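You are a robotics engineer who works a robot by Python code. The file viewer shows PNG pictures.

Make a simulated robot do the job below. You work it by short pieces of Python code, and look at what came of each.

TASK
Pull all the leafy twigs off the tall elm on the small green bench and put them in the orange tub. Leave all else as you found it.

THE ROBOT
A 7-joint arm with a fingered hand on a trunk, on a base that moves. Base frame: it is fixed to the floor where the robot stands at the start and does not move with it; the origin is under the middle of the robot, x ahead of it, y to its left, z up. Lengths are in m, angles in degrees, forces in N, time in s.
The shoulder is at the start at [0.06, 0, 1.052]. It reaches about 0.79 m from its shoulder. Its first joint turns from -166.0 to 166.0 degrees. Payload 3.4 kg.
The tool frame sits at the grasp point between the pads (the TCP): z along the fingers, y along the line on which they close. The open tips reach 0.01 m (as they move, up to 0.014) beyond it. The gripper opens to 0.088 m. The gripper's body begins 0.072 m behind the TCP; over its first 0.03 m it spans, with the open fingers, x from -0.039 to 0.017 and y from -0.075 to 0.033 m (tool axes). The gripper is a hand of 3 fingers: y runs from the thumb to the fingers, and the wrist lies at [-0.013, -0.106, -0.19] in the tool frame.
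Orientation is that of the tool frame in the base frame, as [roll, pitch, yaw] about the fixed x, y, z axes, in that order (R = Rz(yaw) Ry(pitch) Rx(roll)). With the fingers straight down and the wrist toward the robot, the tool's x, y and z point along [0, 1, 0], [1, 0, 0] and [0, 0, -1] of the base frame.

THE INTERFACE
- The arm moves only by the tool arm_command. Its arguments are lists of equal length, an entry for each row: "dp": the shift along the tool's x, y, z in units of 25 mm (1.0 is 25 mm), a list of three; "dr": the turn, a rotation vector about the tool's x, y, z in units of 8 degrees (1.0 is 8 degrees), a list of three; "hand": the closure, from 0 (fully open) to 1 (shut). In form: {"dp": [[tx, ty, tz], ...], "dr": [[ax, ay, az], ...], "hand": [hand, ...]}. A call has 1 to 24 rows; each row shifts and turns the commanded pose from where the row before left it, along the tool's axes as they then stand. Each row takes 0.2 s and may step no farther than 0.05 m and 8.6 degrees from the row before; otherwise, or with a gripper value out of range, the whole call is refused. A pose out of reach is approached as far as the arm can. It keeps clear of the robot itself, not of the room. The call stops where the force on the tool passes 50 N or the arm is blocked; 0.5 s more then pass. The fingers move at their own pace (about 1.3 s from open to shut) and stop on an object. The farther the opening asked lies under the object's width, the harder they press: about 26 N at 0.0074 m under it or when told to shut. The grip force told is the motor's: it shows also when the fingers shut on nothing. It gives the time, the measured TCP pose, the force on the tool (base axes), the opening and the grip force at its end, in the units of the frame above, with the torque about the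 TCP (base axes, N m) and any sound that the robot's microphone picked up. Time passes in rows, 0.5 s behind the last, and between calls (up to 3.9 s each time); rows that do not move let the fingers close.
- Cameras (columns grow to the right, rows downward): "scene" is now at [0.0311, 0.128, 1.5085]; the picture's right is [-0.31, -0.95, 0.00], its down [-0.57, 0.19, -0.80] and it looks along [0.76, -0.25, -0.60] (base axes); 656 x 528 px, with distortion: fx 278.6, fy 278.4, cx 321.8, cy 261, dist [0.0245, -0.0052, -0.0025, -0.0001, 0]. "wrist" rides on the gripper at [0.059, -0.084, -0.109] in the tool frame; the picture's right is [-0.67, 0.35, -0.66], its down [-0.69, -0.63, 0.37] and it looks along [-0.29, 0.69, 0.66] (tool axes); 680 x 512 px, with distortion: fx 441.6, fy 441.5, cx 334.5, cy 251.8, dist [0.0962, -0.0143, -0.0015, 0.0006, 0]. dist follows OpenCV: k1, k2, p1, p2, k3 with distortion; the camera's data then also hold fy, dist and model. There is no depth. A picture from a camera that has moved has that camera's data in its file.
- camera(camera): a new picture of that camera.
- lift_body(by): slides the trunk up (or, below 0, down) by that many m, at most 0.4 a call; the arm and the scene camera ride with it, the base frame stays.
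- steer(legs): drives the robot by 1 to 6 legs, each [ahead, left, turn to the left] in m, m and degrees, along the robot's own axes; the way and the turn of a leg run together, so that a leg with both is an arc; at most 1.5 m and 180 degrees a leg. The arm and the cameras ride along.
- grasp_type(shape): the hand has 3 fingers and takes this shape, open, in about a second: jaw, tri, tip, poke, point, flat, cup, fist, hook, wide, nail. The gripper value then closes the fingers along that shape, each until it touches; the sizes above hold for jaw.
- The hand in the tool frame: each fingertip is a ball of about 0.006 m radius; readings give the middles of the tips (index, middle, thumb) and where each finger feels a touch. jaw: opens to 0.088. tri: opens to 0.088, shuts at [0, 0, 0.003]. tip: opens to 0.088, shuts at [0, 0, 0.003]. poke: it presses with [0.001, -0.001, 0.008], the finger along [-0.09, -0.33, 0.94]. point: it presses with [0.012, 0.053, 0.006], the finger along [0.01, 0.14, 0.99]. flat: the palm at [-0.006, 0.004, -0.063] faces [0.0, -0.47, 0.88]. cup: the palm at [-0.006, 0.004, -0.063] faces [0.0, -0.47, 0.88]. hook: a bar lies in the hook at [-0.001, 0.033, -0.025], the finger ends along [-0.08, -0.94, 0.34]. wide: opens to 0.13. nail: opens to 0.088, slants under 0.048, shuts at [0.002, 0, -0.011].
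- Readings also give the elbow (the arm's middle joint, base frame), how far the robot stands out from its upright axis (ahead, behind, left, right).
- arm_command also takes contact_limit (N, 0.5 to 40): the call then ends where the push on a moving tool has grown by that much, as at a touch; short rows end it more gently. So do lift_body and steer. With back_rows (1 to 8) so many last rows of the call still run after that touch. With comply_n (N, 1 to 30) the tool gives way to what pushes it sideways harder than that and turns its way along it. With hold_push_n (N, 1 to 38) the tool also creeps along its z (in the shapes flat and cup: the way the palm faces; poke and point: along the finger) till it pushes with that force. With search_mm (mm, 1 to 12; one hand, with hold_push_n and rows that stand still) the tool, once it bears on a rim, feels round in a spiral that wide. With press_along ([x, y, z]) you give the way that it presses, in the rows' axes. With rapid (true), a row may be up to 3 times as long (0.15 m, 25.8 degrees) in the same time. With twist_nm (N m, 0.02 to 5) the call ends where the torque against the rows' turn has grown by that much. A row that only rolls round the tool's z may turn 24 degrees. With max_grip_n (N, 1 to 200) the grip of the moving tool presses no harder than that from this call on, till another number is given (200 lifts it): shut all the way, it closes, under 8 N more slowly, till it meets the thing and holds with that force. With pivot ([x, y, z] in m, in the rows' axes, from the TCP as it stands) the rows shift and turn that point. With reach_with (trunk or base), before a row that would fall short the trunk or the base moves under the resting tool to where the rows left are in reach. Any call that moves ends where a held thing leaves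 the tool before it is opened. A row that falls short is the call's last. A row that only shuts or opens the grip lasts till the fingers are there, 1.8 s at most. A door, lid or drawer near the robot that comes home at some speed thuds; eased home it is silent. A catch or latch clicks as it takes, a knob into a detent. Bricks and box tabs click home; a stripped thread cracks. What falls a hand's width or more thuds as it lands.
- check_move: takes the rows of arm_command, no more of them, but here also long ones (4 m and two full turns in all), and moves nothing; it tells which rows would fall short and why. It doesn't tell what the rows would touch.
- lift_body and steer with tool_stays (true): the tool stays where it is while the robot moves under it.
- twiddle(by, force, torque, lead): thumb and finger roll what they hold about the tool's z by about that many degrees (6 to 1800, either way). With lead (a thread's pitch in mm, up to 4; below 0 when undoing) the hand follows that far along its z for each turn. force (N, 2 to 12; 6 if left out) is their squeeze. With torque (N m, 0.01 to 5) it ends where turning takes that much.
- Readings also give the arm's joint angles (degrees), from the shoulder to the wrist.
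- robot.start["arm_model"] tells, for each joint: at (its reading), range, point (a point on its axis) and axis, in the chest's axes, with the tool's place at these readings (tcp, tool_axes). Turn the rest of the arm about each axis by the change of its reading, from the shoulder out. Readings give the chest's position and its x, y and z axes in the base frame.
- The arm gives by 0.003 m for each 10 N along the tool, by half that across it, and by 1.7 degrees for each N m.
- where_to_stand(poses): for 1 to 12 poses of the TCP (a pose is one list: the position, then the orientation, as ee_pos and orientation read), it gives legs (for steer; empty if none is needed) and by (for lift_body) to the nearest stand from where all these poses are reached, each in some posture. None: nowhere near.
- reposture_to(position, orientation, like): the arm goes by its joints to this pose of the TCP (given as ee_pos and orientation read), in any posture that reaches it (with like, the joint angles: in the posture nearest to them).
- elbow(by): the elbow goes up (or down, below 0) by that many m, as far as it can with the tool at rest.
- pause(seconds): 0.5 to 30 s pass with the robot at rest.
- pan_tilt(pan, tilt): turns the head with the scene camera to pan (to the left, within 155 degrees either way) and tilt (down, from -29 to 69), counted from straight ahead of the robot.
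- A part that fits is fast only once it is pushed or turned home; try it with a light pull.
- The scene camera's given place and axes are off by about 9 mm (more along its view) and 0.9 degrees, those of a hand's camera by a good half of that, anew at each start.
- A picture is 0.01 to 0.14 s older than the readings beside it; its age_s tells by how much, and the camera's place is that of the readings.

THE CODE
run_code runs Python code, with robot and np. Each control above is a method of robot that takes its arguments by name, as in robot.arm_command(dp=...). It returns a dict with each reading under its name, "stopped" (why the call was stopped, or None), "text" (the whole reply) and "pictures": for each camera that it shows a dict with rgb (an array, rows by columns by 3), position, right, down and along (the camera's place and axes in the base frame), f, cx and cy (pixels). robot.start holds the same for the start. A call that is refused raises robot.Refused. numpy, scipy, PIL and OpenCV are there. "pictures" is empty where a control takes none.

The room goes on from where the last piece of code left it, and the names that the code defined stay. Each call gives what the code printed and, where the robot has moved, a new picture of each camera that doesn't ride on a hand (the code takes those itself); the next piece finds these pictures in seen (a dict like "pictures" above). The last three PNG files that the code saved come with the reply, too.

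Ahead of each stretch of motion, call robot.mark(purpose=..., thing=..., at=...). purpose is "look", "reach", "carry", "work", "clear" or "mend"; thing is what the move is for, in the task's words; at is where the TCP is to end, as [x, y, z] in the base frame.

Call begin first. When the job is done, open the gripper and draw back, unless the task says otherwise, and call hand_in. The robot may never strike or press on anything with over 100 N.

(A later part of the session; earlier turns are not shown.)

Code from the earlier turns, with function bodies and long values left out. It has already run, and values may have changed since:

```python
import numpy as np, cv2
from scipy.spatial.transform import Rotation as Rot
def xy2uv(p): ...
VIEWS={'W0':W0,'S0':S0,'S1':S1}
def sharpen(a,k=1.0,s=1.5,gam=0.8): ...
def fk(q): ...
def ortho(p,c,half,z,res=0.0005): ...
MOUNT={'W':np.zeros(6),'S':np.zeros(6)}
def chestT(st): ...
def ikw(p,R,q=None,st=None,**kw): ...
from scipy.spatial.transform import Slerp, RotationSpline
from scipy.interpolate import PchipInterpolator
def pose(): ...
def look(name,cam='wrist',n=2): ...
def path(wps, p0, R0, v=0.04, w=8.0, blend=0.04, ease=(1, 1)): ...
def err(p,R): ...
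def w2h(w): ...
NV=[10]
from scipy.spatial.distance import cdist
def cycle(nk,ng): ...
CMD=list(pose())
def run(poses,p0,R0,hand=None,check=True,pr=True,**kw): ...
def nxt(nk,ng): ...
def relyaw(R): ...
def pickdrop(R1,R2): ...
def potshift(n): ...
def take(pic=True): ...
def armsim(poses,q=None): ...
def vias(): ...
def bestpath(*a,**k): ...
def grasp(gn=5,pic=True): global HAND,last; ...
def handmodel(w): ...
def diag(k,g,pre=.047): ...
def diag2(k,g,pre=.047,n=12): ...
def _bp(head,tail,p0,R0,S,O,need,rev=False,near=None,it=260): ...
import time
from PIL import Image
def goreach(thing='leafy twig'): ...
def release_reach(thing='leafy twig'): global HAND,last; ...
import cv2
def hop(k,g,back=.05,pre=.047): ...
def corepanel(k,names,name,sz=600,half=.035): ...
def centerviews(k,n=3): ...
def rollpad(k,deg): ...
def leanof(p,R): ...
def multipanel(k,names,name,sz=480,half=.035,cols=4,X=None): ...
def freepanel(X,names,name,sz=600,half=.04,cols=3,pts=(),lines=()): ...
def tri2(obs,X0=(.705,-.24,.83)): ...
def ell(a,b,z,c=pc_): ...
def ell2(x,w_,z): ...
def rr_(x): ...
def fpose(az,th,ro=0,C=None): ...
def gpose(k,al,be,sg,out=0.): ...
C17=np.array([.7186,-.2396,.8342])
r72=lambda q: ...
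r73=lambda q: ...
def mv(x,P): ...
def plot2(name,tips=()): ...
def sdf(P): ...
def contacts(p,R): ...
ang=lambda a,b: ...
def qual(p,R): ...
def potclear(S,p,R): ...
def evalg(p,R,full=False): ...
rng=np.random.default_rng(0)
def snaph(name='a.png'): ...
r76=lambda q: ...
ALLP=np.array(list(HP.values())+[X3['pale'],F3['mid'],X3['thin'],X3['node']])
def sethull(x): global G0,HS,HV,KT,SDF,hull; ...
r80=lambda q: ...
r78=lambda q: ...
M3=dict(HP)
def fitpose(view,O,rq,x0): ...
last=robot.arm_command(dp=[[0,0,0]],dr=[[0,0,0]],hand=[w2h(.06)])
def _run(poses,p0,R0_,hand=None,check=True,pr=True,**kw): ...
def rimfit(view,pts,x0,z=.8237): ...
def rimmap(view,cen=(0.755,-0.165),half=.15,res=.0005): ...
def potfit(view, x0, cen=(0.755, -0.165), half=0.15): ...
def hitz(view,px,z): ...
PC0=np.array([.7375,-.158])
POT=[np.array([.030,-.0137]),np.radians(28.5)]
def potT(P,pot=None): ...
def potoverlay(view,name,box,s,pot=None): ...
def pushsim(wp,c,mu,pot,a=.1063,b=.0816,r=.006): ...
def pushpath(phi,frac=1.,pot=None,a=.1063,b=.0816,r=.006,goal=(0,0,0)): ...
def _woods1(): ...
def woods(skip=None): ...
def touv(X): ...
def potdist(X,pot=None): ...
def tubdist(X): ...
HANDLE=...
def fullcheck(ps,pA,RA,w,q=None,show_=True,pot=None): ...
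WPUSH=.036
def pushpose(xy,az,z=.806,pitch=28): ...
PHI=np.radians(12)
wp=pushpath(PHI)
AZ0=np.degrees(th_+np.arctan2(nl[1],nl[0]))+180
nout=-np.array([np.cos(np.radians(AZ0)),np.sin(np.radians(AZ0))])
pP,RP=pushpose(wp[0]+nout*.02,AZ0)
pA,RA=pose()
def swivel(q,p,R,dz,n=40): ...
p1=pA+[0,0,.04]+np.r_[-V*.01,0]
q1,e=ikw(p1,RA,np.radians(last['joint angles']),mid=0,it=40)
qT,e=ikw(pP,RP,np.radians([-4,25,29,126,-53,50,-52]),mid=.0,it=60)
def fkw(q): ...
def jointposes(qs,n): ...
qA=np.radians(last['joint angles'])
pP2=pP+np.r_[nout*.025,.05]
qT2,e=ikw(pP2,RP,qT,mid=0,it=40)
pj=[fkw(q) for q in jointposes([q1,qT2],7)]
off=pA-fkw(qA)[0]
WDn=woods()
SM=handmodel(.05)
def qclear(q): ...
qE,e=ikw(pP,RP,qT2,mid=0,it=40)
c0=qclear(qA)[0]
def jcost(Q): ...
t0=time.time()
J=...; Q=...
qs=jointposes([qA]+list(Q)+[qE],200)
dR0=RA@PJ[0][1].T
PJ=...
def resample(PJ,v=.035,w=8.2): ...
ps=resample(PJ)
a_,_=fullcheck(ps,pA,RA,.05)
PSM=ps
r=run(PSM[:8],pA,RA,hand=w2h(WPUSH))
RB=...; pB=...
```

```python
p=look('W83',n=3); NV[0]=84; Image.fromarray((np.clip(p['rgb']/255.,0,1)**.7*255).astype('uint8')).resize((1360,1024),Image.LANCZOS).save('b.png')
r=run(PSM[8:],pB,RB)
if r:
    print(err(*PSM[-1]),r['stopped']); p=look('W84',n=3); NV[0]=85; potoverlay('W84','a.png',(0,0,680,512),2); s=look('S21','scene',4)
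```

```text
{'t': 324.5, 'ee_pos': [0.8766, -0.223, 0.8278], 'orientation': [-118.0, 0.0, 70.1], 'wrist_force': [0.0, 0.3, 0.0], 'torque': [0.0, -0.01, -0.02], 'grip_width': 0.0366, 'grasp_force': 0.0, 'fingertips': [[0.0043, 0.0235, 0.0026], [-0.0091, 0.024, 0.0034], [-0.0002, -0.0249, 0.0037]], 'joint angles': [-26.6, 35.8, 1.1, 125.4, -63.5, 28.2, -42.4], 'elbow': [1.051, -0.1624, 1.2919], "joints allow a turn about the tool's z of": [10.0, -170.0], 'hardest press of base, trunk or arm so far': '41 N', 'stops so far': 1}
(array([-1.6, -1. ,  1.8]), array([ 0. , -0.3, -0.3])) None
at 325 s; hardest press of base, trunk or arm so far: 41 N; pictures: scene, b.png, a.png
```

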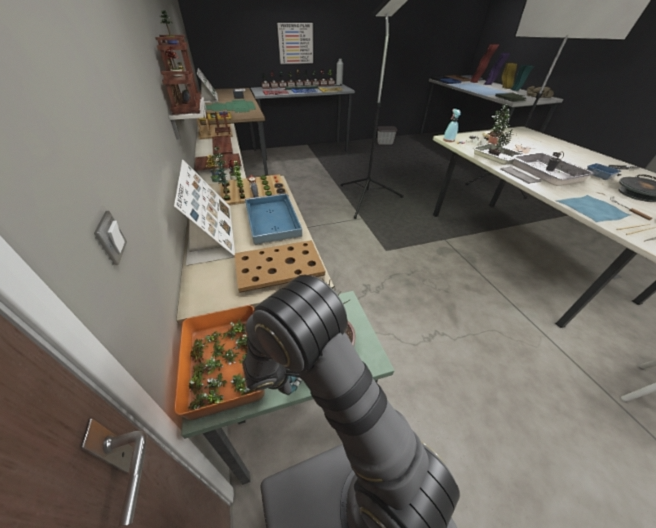

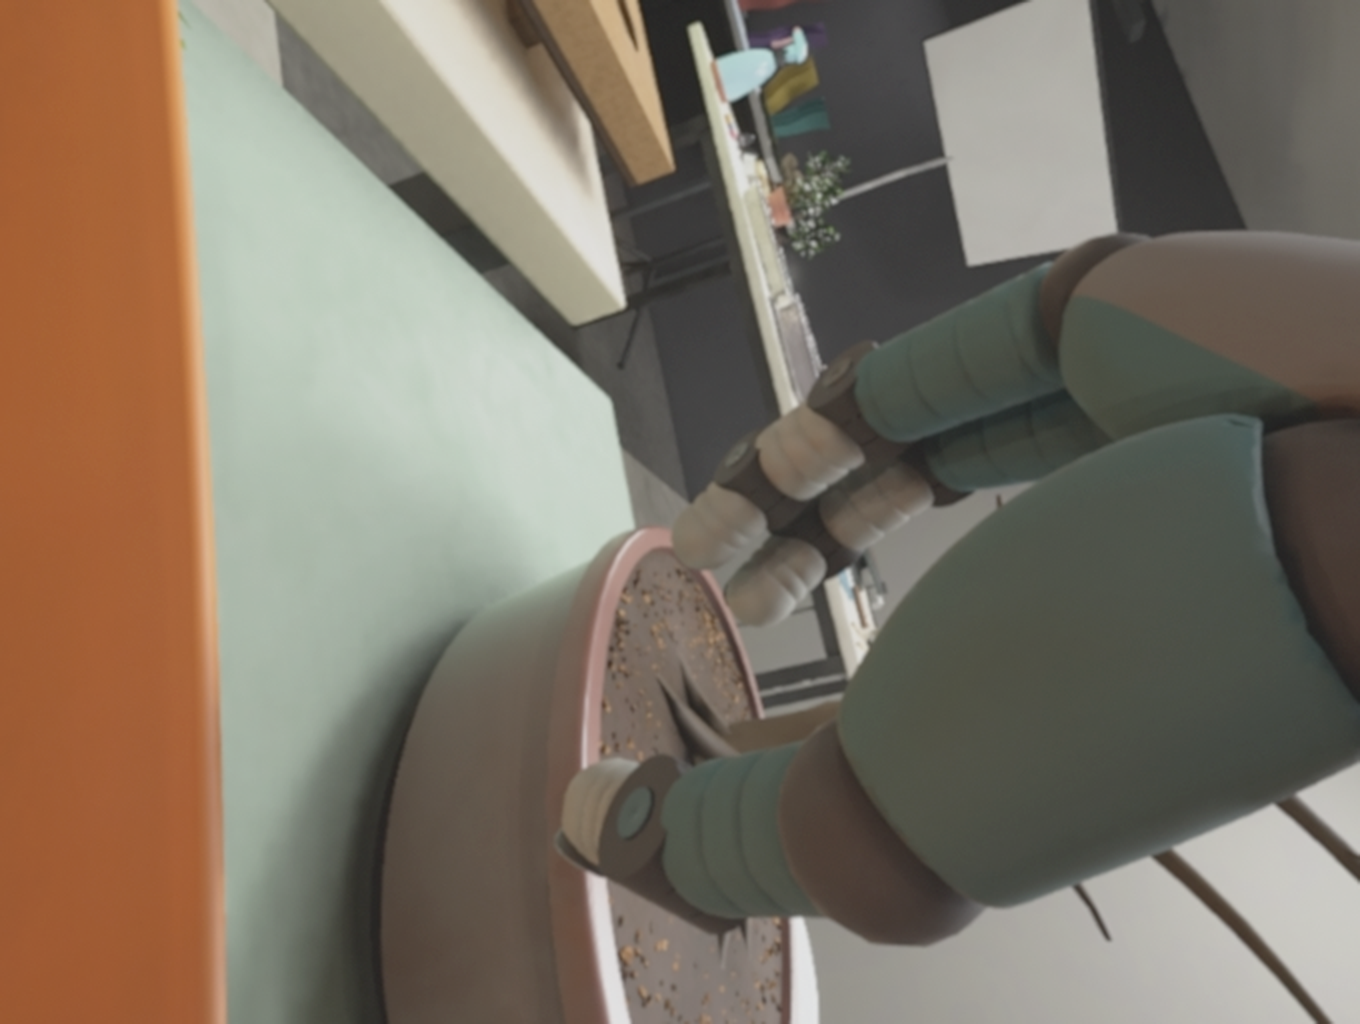

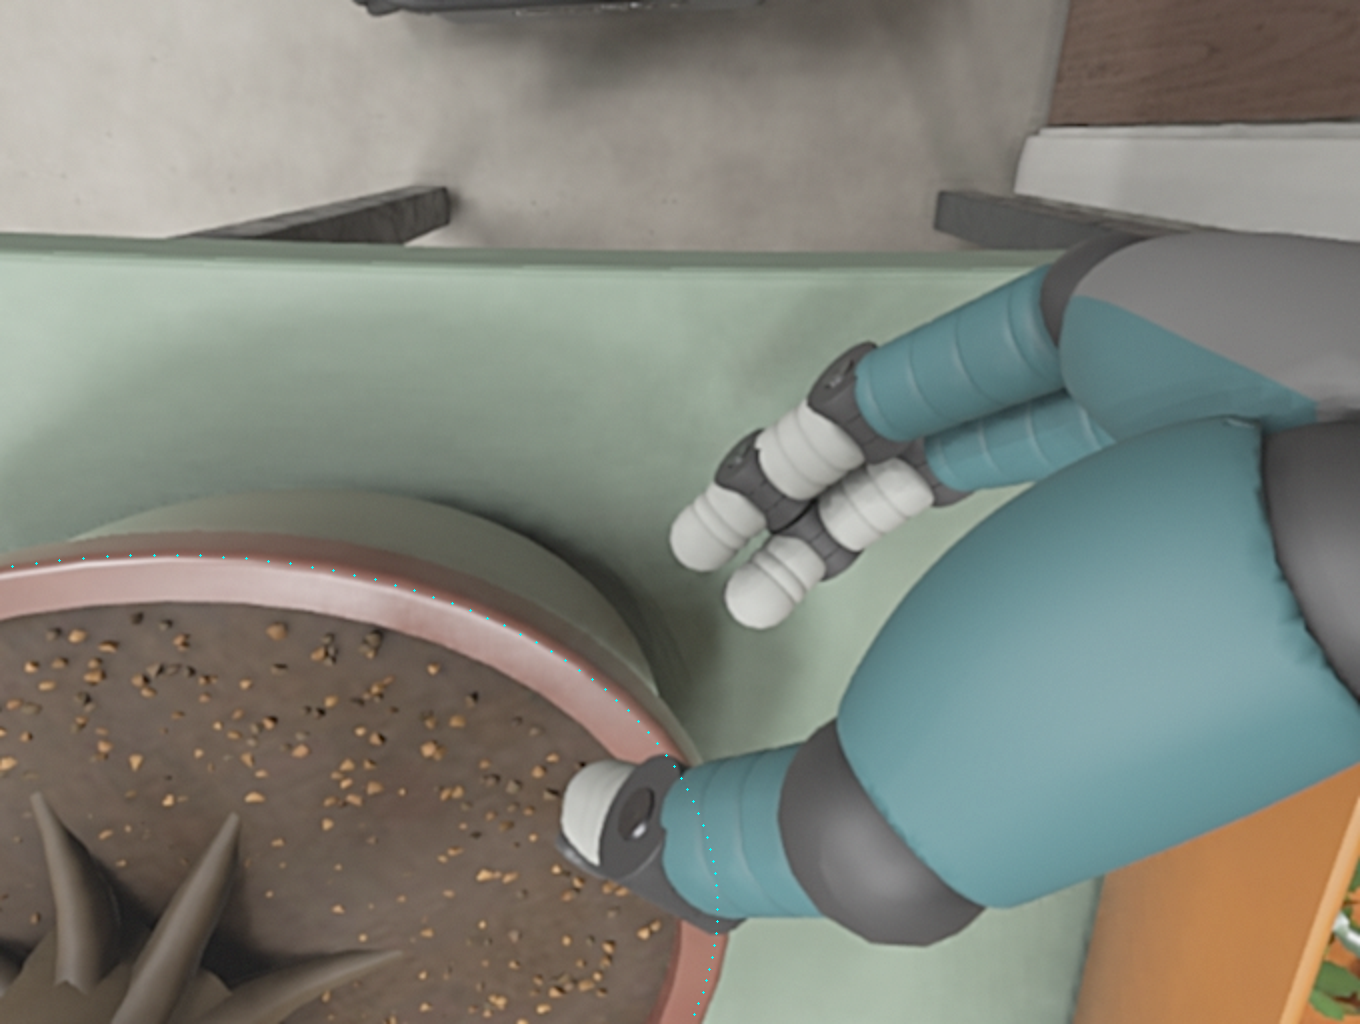

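```python
pC,RC=pushpose(wp[0]-nout*.009,AZ0); pB,RB=pose()
robot.mark(purpose='mend',thing='elm pot, to push it back to where it stood',at=pC.tolist())
r=run([(pB+(pC-pB)*f,RC) for f in np.linspace(0,1,9)[1:]],pB,RB,contact_limit=2.0,pr=False)
print({k:r.get(k) for k in('t','stopped','touch','heard','wrist_force','fingertips')}); pB,RB=pose(); tip=pB+RB@np.array([-.002,.024,.003]); print(tip,(tip[:2]-wp[0])@nout)
```

```text
{'t': 326.9, 'stopped': "stopped in row 8: the force on the tool changed by as much as was asked; the commanded pose now lies on the row's line, as far along as the tool got", 'touch': None, 'heard': None, 'wrist_force': [0.8, 0.0, 0.7], 'fingertips': [[0.005, 0.025, 0.0031], [-0.0091, 0.024, 0.0034], [-0.0002, -0.0249, 0.0037]]}
[ 0.862  -0.2197  0.8047] -0.005481279035670068
at 327 s; hardest press of base, trunk or arm so far: 41 N; pictures: scene
```

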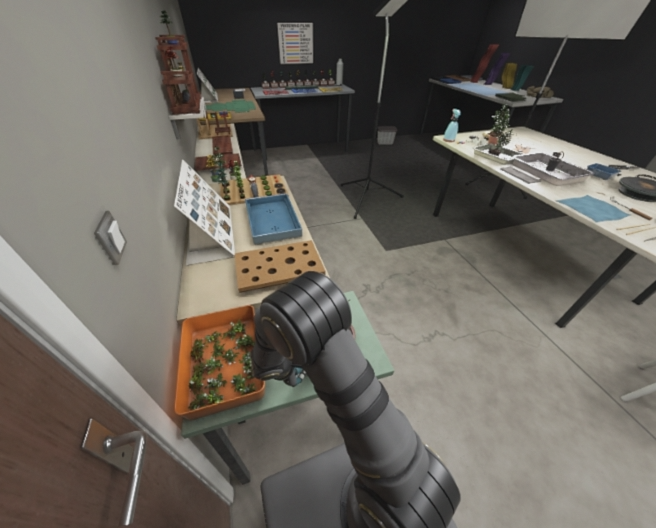

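```python
wp2=pushpath(PHI,r=-.001); ROT0=np.degrees(POT[1])
def pushposes(f0,f1,n):
    return [pushpose([np.interp(f,np.linspace(0,1,80),wp2[:,j]) for j in(0,1)],AZ0-ROT0*f,z=.805) for f in np.linspace(f0,f1,n+1)[1:]]
ps=pushposes(0,.62,10); pB,RB=pose()
a_,q_=fullcheck(pushposes(0,1,16),pB,RB,WPUSH,pot=[POT[0]*.5,POT[1]*.5])
if a_[:,2:6].min()>.015:
    robot.mark(purpose='mend',thing='push the elm pot back to where it stood',at=ps[-1][0].tolist())
    r=run(ps,pB,RB,contact_limit=22,pr=False); print({k:r.get(k) for k in('t','stopped','touch','heard','wrist_force','fingertips')},err(*ps[-1]))
    p=look('W85',n=3); NV[0]=86; potoverlay('W85','a.png',(0,0,680,512),2,[POT[0]*.38,POT[1]*.38]); s=look('S22','scene',4)
```

```text
rows 16 min mm wood/pot/tub/bench/wall/handle [ 20. -22.  35.  36. 166. 140.] ikerr 0.0001
   [ 45  13  40  36 178 140] [-23  37   0 123 -63  27 -46] [0.46 0.3  1.29]
   [ 37   7  39  36 175 144] [-22  38   1 120 -59  30 -47] [0.45 0.3  1.29]
   [ 31   2  37  36 172 149] [-20  40   2 116 -56  32 -49] [0.45 0.3  1.28]
   [ 26  -3  36  36 169 155] [-19  42   3 113 -53  35 -50] [0.44 0.3  1.28]
   [ 22  -8  36  36 167 163] [-18  43   4 109 -50  37 -50] [0.43 0.3  1.27]
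   [ 21 -13  35  36 166 173] [-16  45   4 105 -47  40 -51] [0.43 0.29 1.26]
   [ 22 -17  36  36 166 183] [-15  47   5 101 -45  42 -51] [0.42 0.29 1.26]
   [ 22 -21  36  36 166 191] [-14  49   5  97 -43  45 -51] [0.42 0.29 1.25]
   [ 20 -22  37  36 167 198] [-14  51   5  94 -41  47 -51] [0.41 0.29 1.24]
{'t': 329.4, 'stopped': None, 'touch': [[0.005, 0.0209, 0.0076], [-0.011, 0.0246, 0.0106], None], 'heard': None, 'wrist_force': [5.2, -2.8, -3.1], 'fingertips': [[0.0058, 0.0239, 0.0028], [-0.0106, 0.0246, 0.0035], [-0.0002, -0.0249, 0.0037]]} (array([ 0.5,  1.1, -1.9]), array([-0.7, -0.4, -0.3]))
at 329 s; hardest press of base, trunk or arm so far: 41 N; pictures: scene, a.png
```

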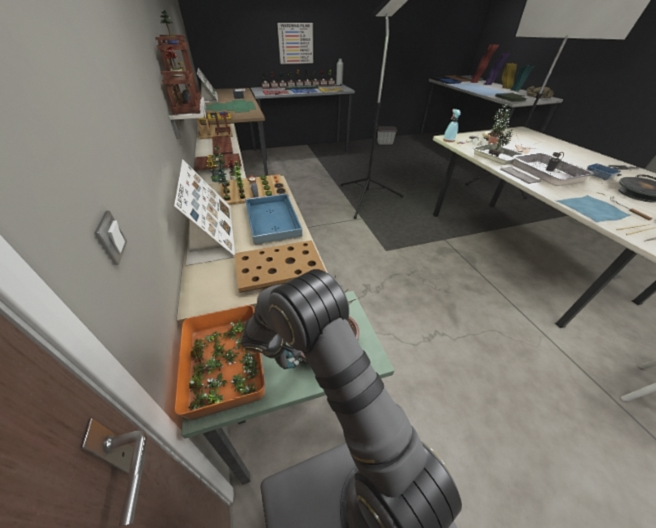

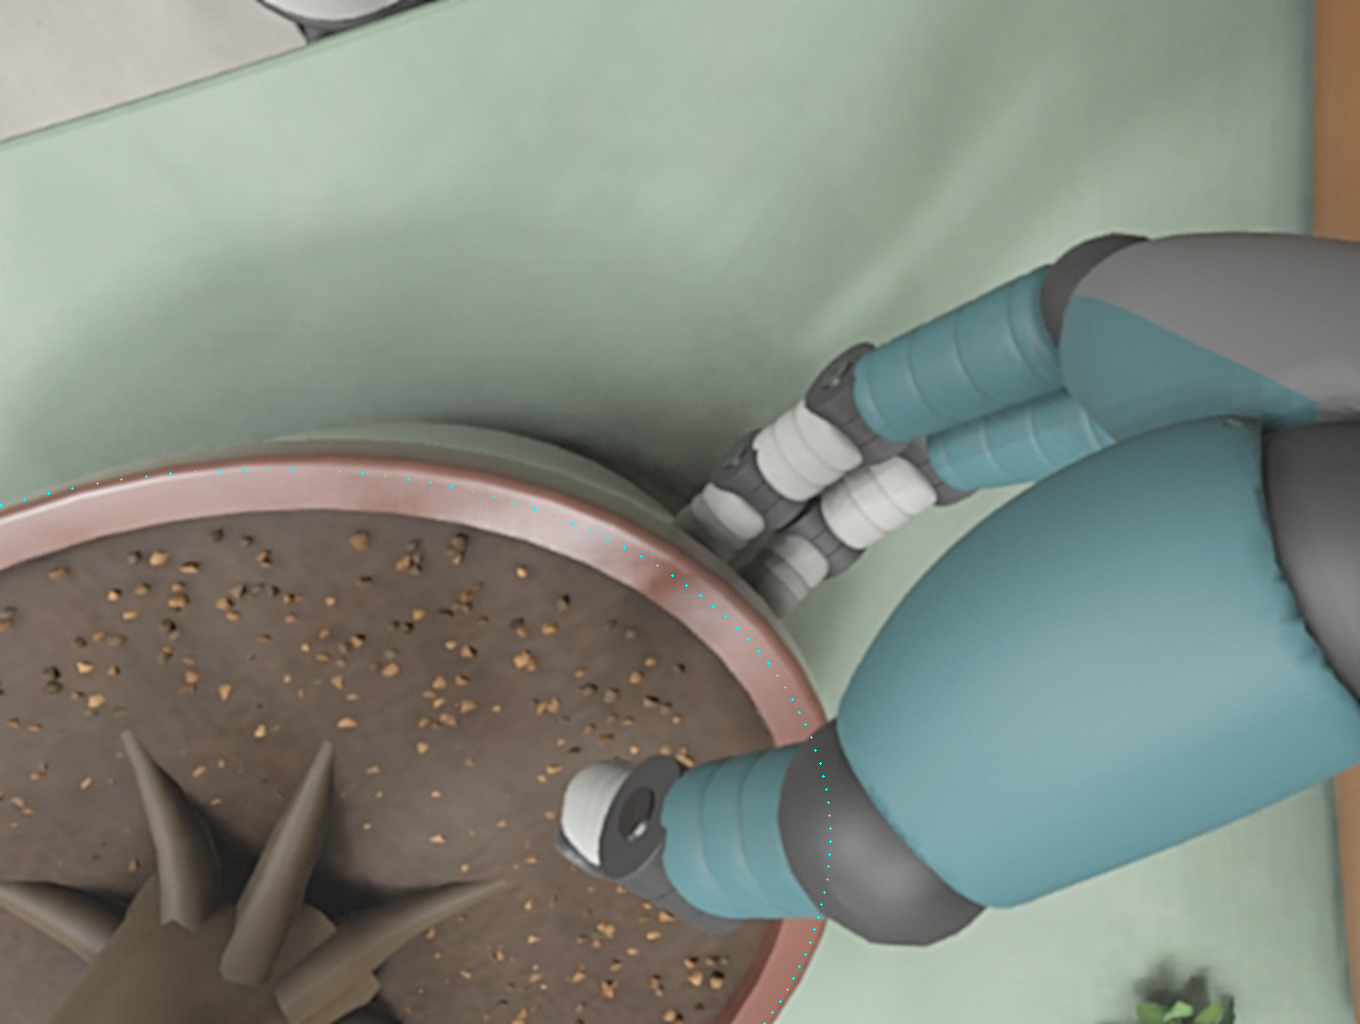

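```python
def soilreg(view,guess,refs=('W65','W62','W68')):
    res=.0005; out=[]
    def grains(v,c):
        o=ortho(VIEWS[v],c,.12,.8215,res)[0].astype('float32'); g=o[...,0]*.6+o[...,1]*.4-o[...,2]*.8; hp=cv2.GaussianBlur(g,(0,0),1.3)-cv2.GaussianBlur(g,(0,0),5)
        sm=cv2.GaussianBlur(o,(0,0),5); m=(sm[...,0]>sm[...,1]+4)&(sm[...,0]<sm[...,1]+32)&(sm.sum(2)>120)&(sm.sum(2)<400); return np.clip(hp,0,20)*cv2.erode(m.astype('uint8'),np.ones((7,7),'uint8'))
    B=grains(view,PC0+guess[0]); yy,xx=np.mgrid[:480,:480]
    for ref in refs:
        A=grains(ref,PC0); P=np.c_[PC0[0]+(xx.ravel()-240)*res,PC0[1]-(yy.ravel()-240)*res,np.full(480*480,.8)]; A=A*((potdist(P,[np.zeros(2),0.])<-.013).reshape(480,480))*(np.hypot(xx-240,yy-240)>60); bs=(0,)
        for th in np.degrees(guess[1])+np.arange(-12,12.1,.5):
            Ar=cv2.warpAffine(A.astype('float32'),cv2.getRotationMatrix2D((240,240),th,1),(480,480)); c=cv2.matchTemplate(B.astype('float32'),Ar[36:-36,36:-36],cv2.TM_CCORR_NORMED); j,i=np.unravel_index(c.argmax(),c.shape)
            if c.max()>bs[0]: bs=(c.max(),th,guess[0]+np.array([i-36,36-j])*res)
        print(view,ref,'ncc %.2f turn %.1f shift mm'%bs[:2],(bs[2]*1e3).round(1)); out.append(bs)
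    b=max(out,key=lambda a:a[0]); return [b[2],np.radians(b[1])]
soilreg('W84',POT); POTn=soilreg('W85',[POT[0]*.38,POT[1]*.38])
```

```text
code161:9: RuntimeWarning: invalid value encountered in divide
  k=np.sqrt((a/.0816)**2+(b/.1063)**2); ro=(k-1)*k/np.sqrt((a/.0816**2)**2+(b/.1063**2)**2); dz=X[:,2]-.824
W84 W65 ncc 0.29 turn 27.0 shift mm [ 30.  -15.2]
W84 W62 ncc 0.45 turn 27.5 shift mm [ 29.5 -16.2]
W84 W68 ncc 0.32 turn 27.5 shift mm [ 28.  -16.7]
W85 W65 ncc 0.25 turn 14.3 shift mm [11.4 -9.2]
W85 W62 ncc 0.41 turn 14.3 shift mm [10.9 -9.7]
W85 W68 ncc 0.35 turn 14.3 shift mm [ 8.9 -9.7]
at 329 s; hardest press of base, trunk or arm so far: 41 N; pictures: none, as the robot has not moved
```

```python
P_0=[np.array([.0293,-.016]),np.radians(27.4)]; P_1=[np.array([.0105,-.0095]),np.radians(14.3)]
pB,RB=pose(); tipn=(pB+RB@np.array([-.002,.024,.003]))[:2]; leg1=np.vstack([[.862,-.2197],wp2[1:49],tipn]); leg1=np.vstack([np.linspace(a,b,4,endpoint=False) for a,b in zip(leg1[:-1],leg1[1:])]+[leg1[-1:]])
for c in(.055,.065,.075,.085):
    print(c,[(mu,(pushsim(leg1,c,mu,P_0,r=0.)[0]*1e3).round().tolist(),round(np.degrees(pushsim(leg1,c,mu,P_0,r=0.)[1]))) for mu in(.35,.5,.8)])
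print(tipn)
for c,mu in((.07,.9),(.07,.6),(.06,.4)):
    bs=[]
    for azd in range(170,236,5):
        for L in(.025,.03,.035,.04,.045):
            t=np.linspace(0,1,50); az_=np.radians(azd-14*t); W_=tipn+np.r_[[[0,0]],np.cumsum(np.c_[np.cos(az_),np.sin(az_)]*L/50,0)]; sh_,th_=pushsim(W_,c,mu,P_1,r=0.)
            bs.append((np.hypot(np.linalg.norm(sh_)*1e3,np.degrees(th_)*1.67),azd,L,(sh_*1e3).round().tolist(),round(np.degrees(th_),1)))
    print(c,mu,sorted(bs)[:3])
```

```text
0.055 [(0.35, [7.0, -10.0], 13), (0.5, [7.0, -10.0], 13), (0.8, [7.0, -10.0], 13)]
0.065 [(0.35, [5.0, -12.0], 14), (0.5, [5.0, -12.0], 14), (0.8, [5.0, -12.0], 14)]
0.075 [(0.35, [4.0, -13.0], 16), (0.5, [4.0, -14.0], 15), (0.8, [4.0, -14.0], 15)]
0.085 [(0.35, [4.0, -13.0], 18), (0.5, [3.0, -15.0], 17), (0.8, [3.0, -15.0], 17)]
[ 0.8259 -0.237 ]
0.07 0.9 [(np.float64(9.507774557705059), 205, 0.035, [-8.0, -5.0], np.float64(1.4)), (np.float64(9.567124002084784), 205, 0.03, [-5.0, -6.0], np.float64(3.2)), (np.float64(9.86534563066165), 210, 0.035, [-6.0, -8.0], np.float64(0.8))]
0.07 0.6 [(np.float64(8.854134448041153), 210, 0.045, [-7.0, -5.0], np.float64(1.4)), (np.float64(8.924252487040922), 210, 0.04, [-6.0, -6.0], np.float64(2.0)), (np.float64(9.276286305342051), 210, 0.035, [-5.0, -6.0], np.float64(2.8))]
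0.06 0.4 [(np.float64(6.734681017253998), 205, 0.035, [-5.0, -4.0], np.float64(1.0)), (np.float64(6.877661207704874), 210, 0.045, [-3.0, -3.0], np.float64(3.0)), (np.float64(7.187714758628505), 205, 0.03, [-4.0, -4.0], np.float64(2.5))]
at 329 s; hardest press of base, trunk or arm so far: 41 N; pictures: none, as the robot has not moved
```

```python
t=np.linspace(0,1,7); az_=np.radians(207-14*t); W_=tipn+np.cumsum(np.c_[np.cos(az_),np.sin(az_)]*.035/7,0); AZ1=AZ0-ROT0*.62
ps=[pushpose(w_,AZ1-13*(i+1)/7,z=.8045) for i,w_ in enumerate(W_)]
a_,q_=fullcheck(ps,pB,RB,WPUSH,pot=[P_1[0]*.5,P_1[1]*.5],show_=False); print((a_[:,:6].min(0)*1e3).round())
if a_[:,2:6].min()>.015:
    robot.mark(purpose='mend',thing='push the elm pot back to where it stood',at=ps[-1][0].tolist())
    r=run(ps,pB,RB,contact_limit=18,pr=False); print({k:r.get(k) for k in('t','stopped','touch','heard','wrist_force')},err(*ps[-1]))
    p=look('W86',n=4); NV[0]=87; POTn=soilreg('W86',[np.zeros(2),0.]); potoverlay('W86','a.png',(0,0,680,512),2,[np.zeros(2),0.]); s=look('S23','scene',4)
```

```text
[ 25. -13.  33.  35. 162. 171.]
{'t': 331.5, 'stopped': None, 'touch': [None, [-0.0078, 0.0233, 0.0092], None], 'heard': None, 'wrist_force': [4.4, -3.5, -0.6]} (array([-1.3, -1.4, -0.5]), array([0.4, 0.1, 0.2]))
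W86 W65 ncc 0.30 turn 3.0 shift mm [-4.5 -3.5]
W86 W62 ncc 0.46 turn 3.0 shift mm [-5. -4.]
W86 W68 ncc 0.32 turn 2.5 shift mm [-6.5 -3.5]
at 331 s; hardest press of base, trunk or arm so far: 41 N; pictures: scene, a.png
```

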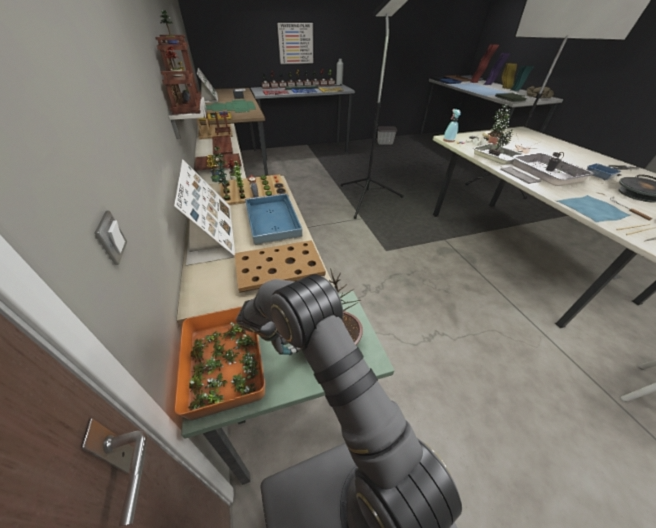

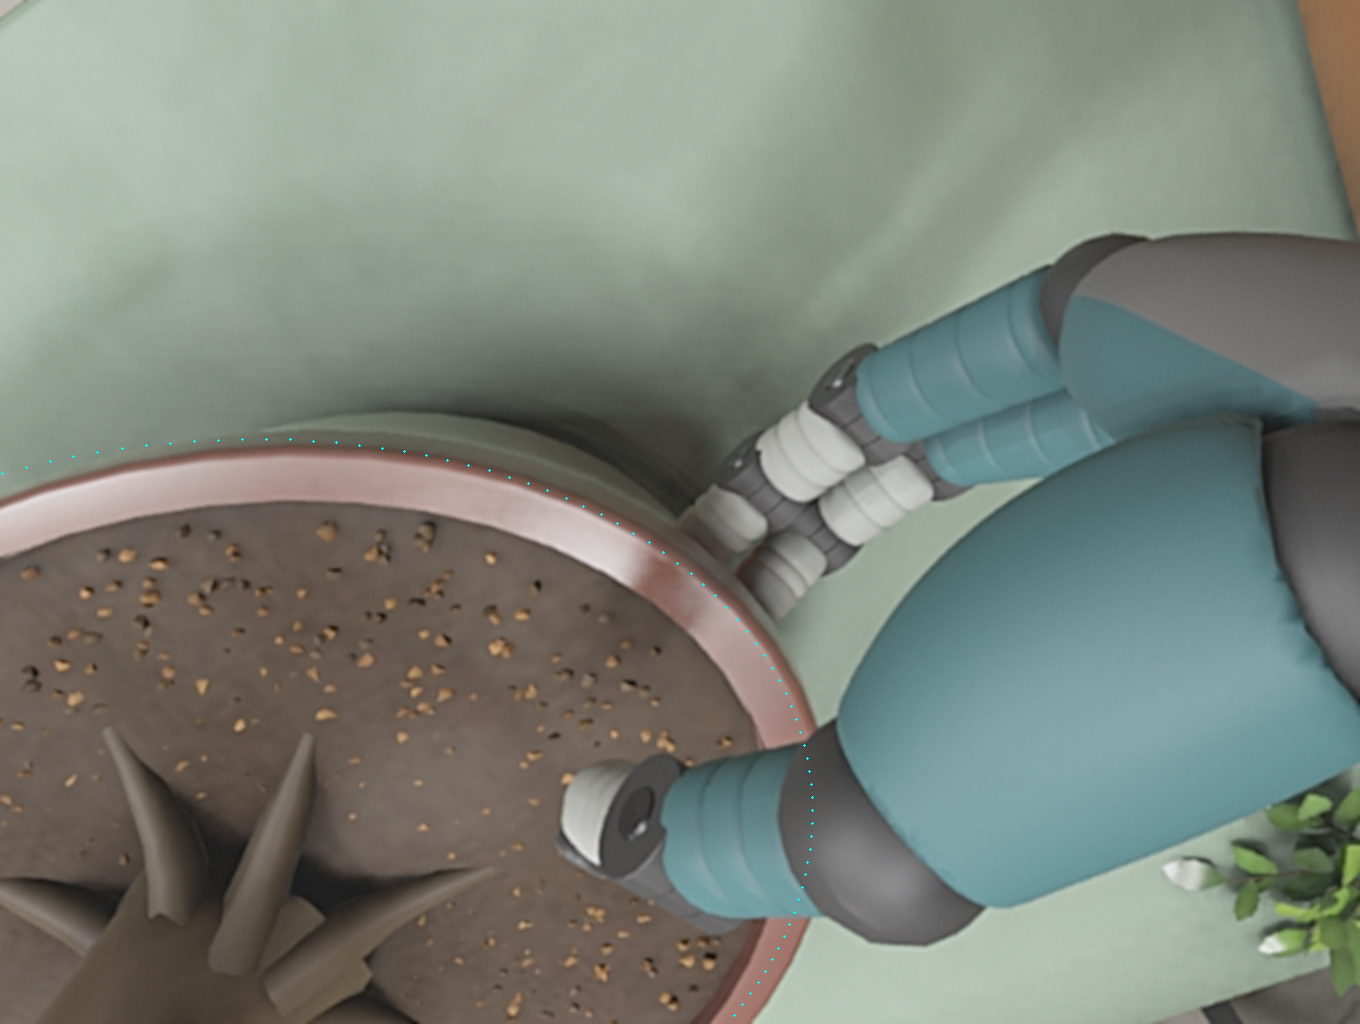

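```python
POT[:]=[np.array([-.005,-.0037]),np.radians(2.9)]
im=(np.clip(VIEWS['W86']['rgb']/255.,0,1)**.7*255).astype('uint8'); Image.fromarray(im).crop((560,380,680,512)).resize((1080,1188),Image.BICUBIC).save('a.png')
Image.fromarray(VIEWS['S20']['rgb'].astype('uint8')).crop((250,298,290,334)).resize((1000,900),Image.BICUBIC).save('b.png')
im=(np.clip(VIEWS['W85']['rgb']/255.,0,1)**.7*255).astype('uint8'); Image.fromarray(im).crop((540,452,660,512)).resize((1080,540),Image.BICUBIC).save('c.png')
for px in((582,436),(660,440),(655,402),(672,490),(633,472)): X_=hitz('W86',px,.775); print(px,X_.round(3),xy2uv(X_).round(3))
print(MOUNT)
```

```text
(582, 436) [ 0.689 -0.349  0.775] [0.062 0.313]
(660, 440) [ 0.687 -0.383  0.775] [0.044 0.342]
(655, 402) [ 0.709 -0.377  0.775] [0.066 0.347]
(672, 490) [ 0.655 -0.395  0.775] [0.01  0.337]
(633, 472) [ 0.667 -0.375  0.775] [0.03  0.326]
{'W': array([-0.0059,  0.0049,  0.0174, -0.0039,  0.0017,  0.004 ]), 'S': array([-0.001 , -0.0073, -0.0038,  0.0077,  0.0088, -0.0029])}
at 331 s; hardest press of base, trunk or arm so far: 41 N; pictures: a.png, b.png, c.png
```

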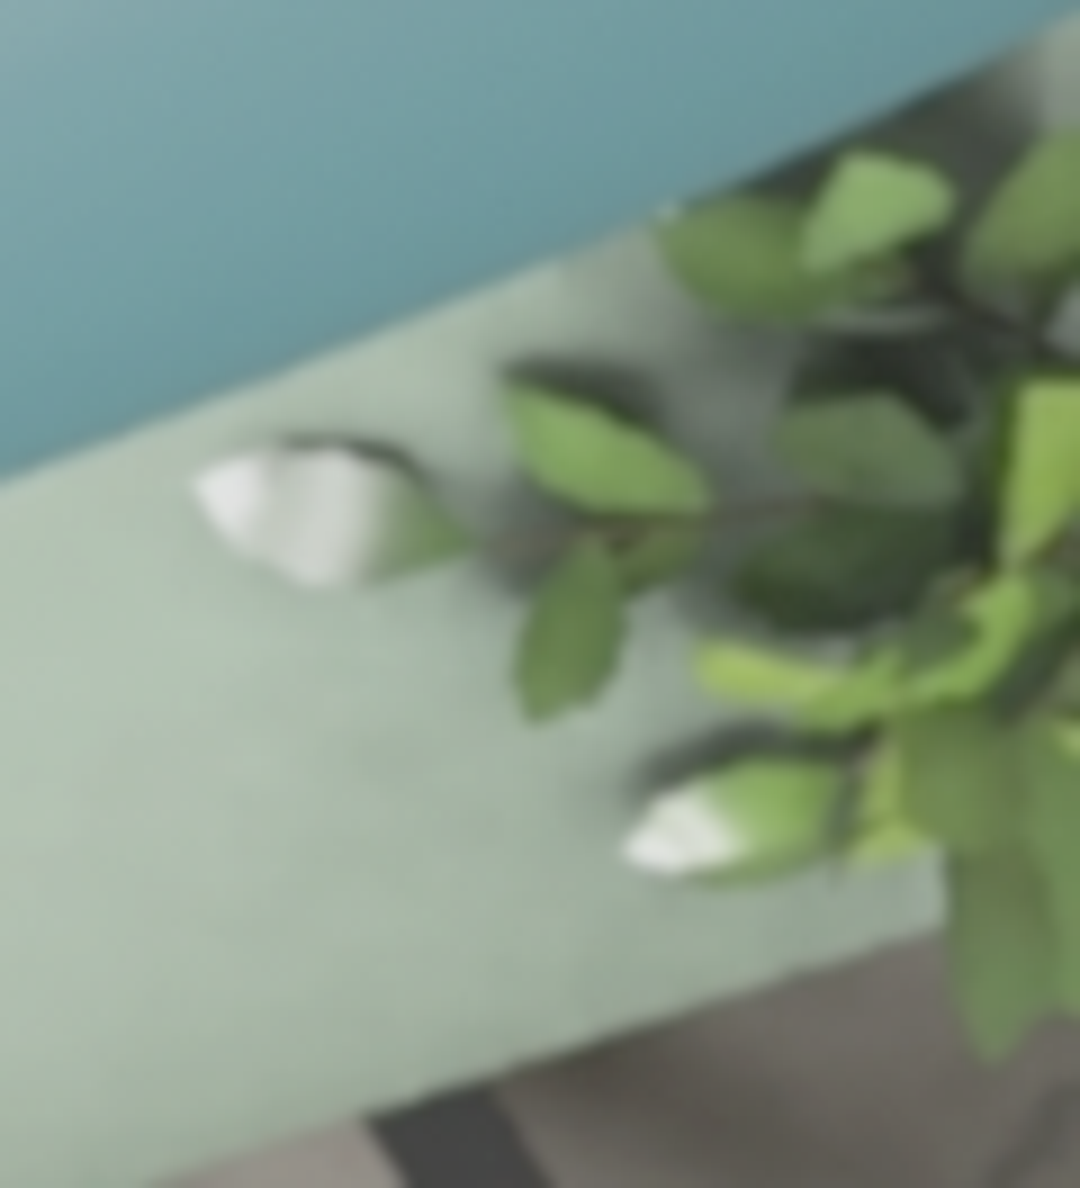

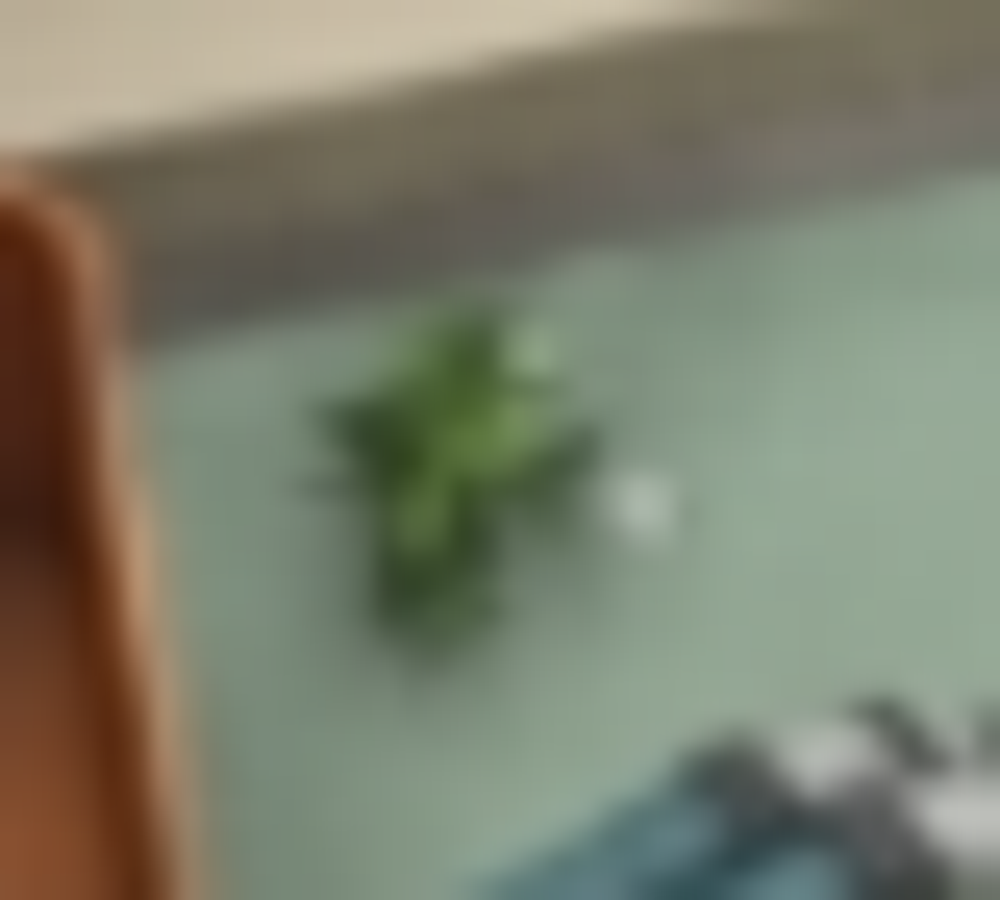

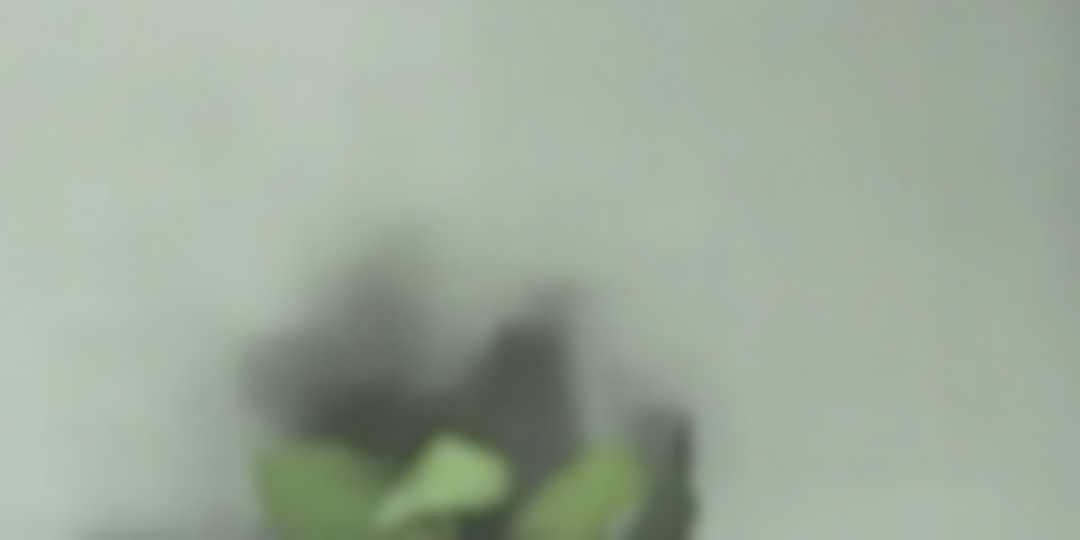

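```python
import inspect
print(pose())
```

```text
(array([ 0.7882, -0.2416,  0.8286]), array([[ 0.7789,  0.2888, -0.5567],
       [ 0.6271, -0.3627,  0.6893],
       [-0.0029, -0.886 , -0.4636]]))
at 331 s; hardest press of base, trunk or arm so far: 41 N; pictures: none, as the robot has not moved
```

```python
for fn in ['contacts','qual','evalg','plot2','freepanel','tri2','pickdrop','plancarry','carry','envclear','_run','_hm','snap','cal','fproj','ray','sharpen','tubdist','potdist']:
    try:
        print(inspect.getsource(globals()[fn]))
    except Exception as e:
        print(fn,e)
print(M3.keys()); print({k:(np.round((v-C17)*1e3,1)) for k,v in M3.items()}); print(C17, ALLP.shape)
n='W%d'%NV[0]; NV[0]+=1; p=look(n,n=4); print(n)
Image.fromarray(sharpen(p['rgb'],.8,gam=.8).astype('uint8')).resize((1360,1024),Image.BICUBIC).save('a.png')
ps_=look('Sx331','scene',4)
Image.fromarray(sharpen(ps_['rgb'],.8,gam=.9).astype('uint8')).resize((1312,1056),Image.BICUBIC).save('b.png')
```

```text
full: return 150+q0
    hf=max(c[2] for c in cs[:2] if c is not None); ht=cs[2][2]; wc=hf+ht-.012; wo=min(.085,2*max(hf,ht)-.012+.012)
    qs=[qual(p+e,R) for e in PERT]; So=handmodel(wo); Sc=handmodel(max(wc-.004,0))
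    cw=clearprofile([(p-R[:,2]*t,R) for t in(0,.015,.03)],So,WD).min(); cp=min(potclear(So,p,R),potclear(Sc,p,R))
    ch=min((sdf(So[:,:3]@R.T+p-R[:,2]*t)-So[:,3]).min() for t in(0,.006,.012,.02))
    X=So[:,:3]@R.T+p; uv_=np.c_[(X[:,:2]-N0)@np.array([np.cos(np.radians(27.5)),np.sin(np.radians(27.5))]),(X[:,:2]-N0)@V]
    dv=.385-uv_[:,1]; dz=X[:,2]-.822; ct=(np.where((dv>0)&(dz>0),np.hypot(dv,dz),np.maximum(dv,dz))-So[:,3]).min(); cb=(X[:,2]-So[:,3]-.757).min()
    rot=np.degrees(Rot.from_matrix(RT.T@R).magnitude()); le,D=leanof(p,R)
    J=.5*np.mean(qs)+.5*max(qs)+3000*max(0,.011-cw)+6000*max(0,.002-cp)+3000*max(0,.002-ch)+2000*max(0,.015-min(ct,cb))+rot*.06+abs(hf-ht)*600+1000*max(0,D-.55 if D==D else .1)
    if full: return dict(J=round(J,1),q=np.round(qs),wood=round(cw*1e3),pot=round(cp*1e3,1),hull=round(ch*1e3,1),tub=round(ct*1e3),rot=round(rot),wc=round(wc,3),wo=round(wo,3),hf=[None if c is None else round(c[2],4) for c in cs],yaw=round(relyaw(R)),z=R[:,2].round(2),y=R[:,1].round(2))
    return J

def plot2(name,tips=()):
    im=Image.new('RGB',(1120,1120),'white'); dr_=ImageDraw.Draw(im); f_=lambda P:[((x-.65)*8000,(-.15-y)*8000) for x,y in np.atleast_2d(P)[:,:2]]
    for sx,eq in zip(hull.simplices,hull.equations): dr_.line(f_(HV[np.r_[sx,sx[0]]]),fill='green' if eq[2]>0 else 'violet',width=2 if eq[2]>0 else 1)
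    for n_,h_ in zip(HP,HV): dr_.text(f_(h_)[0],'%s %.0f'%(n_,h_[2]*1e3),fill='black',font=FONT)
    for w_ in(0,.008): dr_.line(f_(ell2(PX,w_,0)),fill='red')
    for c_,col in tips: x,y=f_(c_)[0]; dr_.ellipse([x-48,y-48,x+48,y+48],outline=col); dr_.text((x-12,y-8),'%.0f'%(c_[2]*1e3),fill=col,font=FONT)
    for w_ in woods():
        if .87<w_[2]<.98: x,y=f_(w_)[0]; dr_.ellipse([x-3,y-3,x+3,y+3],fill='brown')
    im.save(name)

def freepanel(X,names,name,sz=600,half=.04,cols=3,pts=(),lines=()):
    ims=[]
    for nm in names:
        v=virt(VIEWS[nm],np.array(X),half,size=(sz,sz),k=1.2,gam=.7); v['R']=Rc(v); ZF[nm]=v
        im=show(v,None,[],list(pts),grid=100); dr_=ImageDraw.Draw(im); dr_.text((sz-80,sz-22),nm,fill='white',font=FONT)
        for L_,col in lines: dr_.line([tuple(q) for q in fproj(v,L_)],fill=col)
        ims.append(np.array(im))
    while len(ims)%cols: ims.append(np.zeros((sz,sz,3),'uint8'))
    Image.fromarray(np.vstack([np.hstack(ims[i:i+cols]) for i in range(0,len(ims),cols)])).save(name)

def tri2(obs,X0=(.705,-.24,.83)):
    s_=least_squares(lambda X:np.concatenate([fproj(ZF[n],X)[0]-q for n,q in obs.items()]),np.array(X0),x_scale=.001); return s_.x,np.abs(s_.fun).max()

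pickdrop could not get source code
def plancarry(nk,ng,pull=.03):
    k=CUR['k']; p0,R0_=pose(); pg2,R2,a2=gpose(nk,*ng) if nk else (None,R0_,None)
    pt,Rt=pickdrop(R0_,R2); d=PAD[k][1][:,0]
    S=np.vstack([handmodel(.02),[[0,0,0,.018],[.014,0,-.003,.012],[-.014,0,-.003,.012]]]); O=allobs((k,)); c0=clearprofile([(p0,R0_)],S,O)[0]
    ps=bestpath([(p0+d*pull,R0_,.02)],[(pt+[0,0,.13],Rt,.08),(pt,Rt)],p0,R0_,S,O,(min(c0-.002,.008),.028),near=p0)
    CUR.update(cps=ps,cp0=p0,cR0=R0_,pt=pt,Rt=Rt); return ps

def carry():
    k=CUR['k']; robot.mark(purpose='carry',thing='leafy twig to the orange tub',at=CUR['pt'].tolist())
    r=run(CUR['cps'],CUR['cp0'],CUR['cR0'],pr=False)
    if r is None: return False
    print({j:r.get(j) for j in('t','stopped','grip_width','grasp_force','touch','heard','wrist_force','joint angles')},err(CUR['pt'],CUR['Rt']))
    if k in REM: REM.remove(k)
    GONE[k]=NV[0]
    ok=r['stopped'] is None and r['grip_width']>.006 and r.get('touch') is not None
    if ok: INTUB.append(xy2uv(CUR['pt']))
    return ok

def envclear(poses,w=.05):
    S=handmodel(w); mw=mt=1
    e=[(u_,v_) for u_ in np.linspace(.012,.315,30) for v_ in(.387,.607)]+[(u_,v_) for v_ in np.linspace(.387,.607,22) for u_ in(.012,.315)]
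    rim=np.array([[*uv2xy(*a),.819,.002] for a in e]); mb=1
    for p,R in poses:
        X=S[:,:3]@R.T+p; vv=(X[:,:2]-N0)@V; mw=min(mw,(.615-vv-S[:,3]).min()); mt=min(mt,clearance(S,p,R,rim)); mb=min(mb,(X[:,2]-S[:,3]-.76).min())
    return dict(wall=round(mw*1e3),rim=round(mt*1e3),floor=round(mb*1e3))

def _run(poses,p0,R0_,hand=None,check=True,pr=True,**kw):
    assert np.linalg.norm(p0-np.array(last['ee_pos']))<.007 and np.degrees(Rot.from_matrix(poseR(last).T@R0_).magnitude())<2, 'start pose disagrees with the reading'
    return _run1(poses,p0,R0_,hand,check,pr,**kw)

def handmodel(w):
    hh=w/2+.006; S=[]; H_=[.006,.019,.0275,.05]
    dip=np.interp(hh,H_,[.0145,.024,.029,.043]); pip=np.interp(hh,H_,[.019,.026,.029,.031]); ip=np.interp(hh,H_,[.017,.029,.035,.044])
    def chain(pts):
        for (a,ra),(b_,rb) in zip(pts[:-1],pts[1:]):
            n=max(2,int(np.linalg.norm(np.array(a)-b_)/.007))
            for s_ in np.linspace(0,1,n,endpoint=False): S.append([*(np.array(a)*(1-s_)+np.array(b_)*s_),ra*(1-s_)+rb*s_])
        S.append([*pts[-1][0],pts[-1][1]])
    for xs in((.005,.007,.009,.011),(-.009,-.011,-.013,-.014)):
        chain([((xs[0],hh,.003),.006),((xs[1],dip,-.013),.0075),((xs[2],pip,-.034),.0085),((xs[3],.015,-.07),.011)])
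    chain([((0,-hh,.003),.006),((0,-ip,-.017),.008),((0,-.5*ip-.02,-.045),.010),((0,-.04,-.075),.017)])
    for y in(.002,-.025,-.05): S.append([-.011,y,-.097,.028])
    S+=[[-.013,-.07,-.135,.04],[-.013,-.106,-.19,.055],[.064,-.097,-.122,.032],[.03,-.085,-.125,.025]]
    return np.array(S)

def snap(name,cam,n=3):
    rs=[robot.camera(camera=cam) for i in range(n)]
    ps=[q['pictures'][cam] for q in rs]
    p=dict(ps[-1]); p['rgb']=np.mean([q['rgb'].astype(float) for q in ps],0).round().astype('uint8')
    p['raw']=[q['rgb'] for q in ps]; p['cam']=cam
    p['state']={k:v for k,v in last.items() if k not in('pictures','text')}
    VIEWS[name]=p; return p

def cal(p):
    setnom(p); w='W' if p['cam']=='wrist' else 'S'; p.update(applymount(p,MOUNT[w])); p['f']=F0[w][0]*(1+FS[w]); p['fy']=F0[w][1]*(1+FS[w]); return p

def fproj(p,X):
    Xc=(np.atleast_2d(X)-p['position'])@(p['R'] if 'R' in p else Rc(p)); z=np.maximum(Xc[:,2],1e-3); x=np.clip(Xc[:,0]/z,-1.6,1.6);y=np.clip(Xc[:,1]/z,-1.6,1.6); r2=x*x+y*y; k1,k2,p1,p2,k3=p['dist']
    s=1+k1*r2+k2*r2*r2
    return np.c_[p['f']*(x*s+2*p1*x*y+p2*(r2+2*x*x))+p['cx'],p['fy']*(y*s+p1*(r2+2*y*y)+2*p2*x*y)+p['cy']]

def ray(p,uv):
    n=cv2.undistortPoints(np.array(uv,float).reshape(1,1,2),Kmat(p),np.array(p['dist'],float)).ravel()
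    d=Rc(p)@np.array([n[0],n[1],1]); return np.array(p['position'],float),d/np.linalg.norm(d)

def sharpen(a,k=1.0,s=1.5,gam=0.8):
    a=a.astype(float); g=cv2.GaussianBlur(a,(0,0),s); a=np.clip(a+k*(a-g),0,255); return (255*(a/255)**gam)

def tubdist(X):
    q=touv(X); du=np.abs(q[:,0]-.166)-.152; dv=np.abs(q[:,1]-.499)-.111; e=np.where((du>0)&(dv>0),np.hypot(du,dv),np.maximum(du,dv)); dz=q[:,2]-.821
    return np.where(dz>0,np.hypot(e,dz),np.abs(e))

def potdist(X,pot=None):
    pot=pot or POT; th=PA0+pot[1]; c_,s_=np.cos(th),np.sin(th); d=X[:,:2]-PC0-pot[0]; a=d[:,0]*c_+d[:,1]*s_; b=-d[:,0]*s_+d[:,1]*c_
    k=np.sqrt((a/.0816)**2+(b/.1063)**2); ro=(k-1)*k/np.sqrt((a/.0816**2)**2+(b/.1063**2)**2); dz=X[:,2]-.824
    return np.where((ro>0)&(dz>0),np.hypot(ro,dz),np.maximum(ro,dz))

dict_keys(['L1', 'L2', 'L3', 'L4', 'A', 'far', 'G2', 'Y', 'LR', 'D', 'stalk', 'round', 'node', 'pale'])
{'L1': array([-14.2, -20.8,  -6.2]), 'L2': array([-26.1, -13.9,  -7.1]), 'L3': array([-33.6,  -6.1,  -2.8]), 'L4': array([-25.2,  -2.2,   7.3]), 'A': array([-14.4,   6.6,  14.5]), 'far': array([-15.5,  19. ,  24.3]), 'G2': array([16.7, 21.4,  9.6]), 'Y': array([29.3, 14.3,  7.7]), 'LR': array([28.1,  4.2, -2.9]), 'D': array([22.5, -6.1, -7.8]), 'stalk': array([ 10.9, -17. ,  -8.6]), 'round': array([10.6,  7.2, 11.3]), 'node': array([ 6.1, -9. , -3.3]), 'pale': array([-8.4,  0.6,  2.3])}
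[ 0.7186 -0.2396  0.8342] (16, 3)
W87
at 331 s; hardest press of base, trunk or arm so far: 41 N; pictures: a.png, b.png
```

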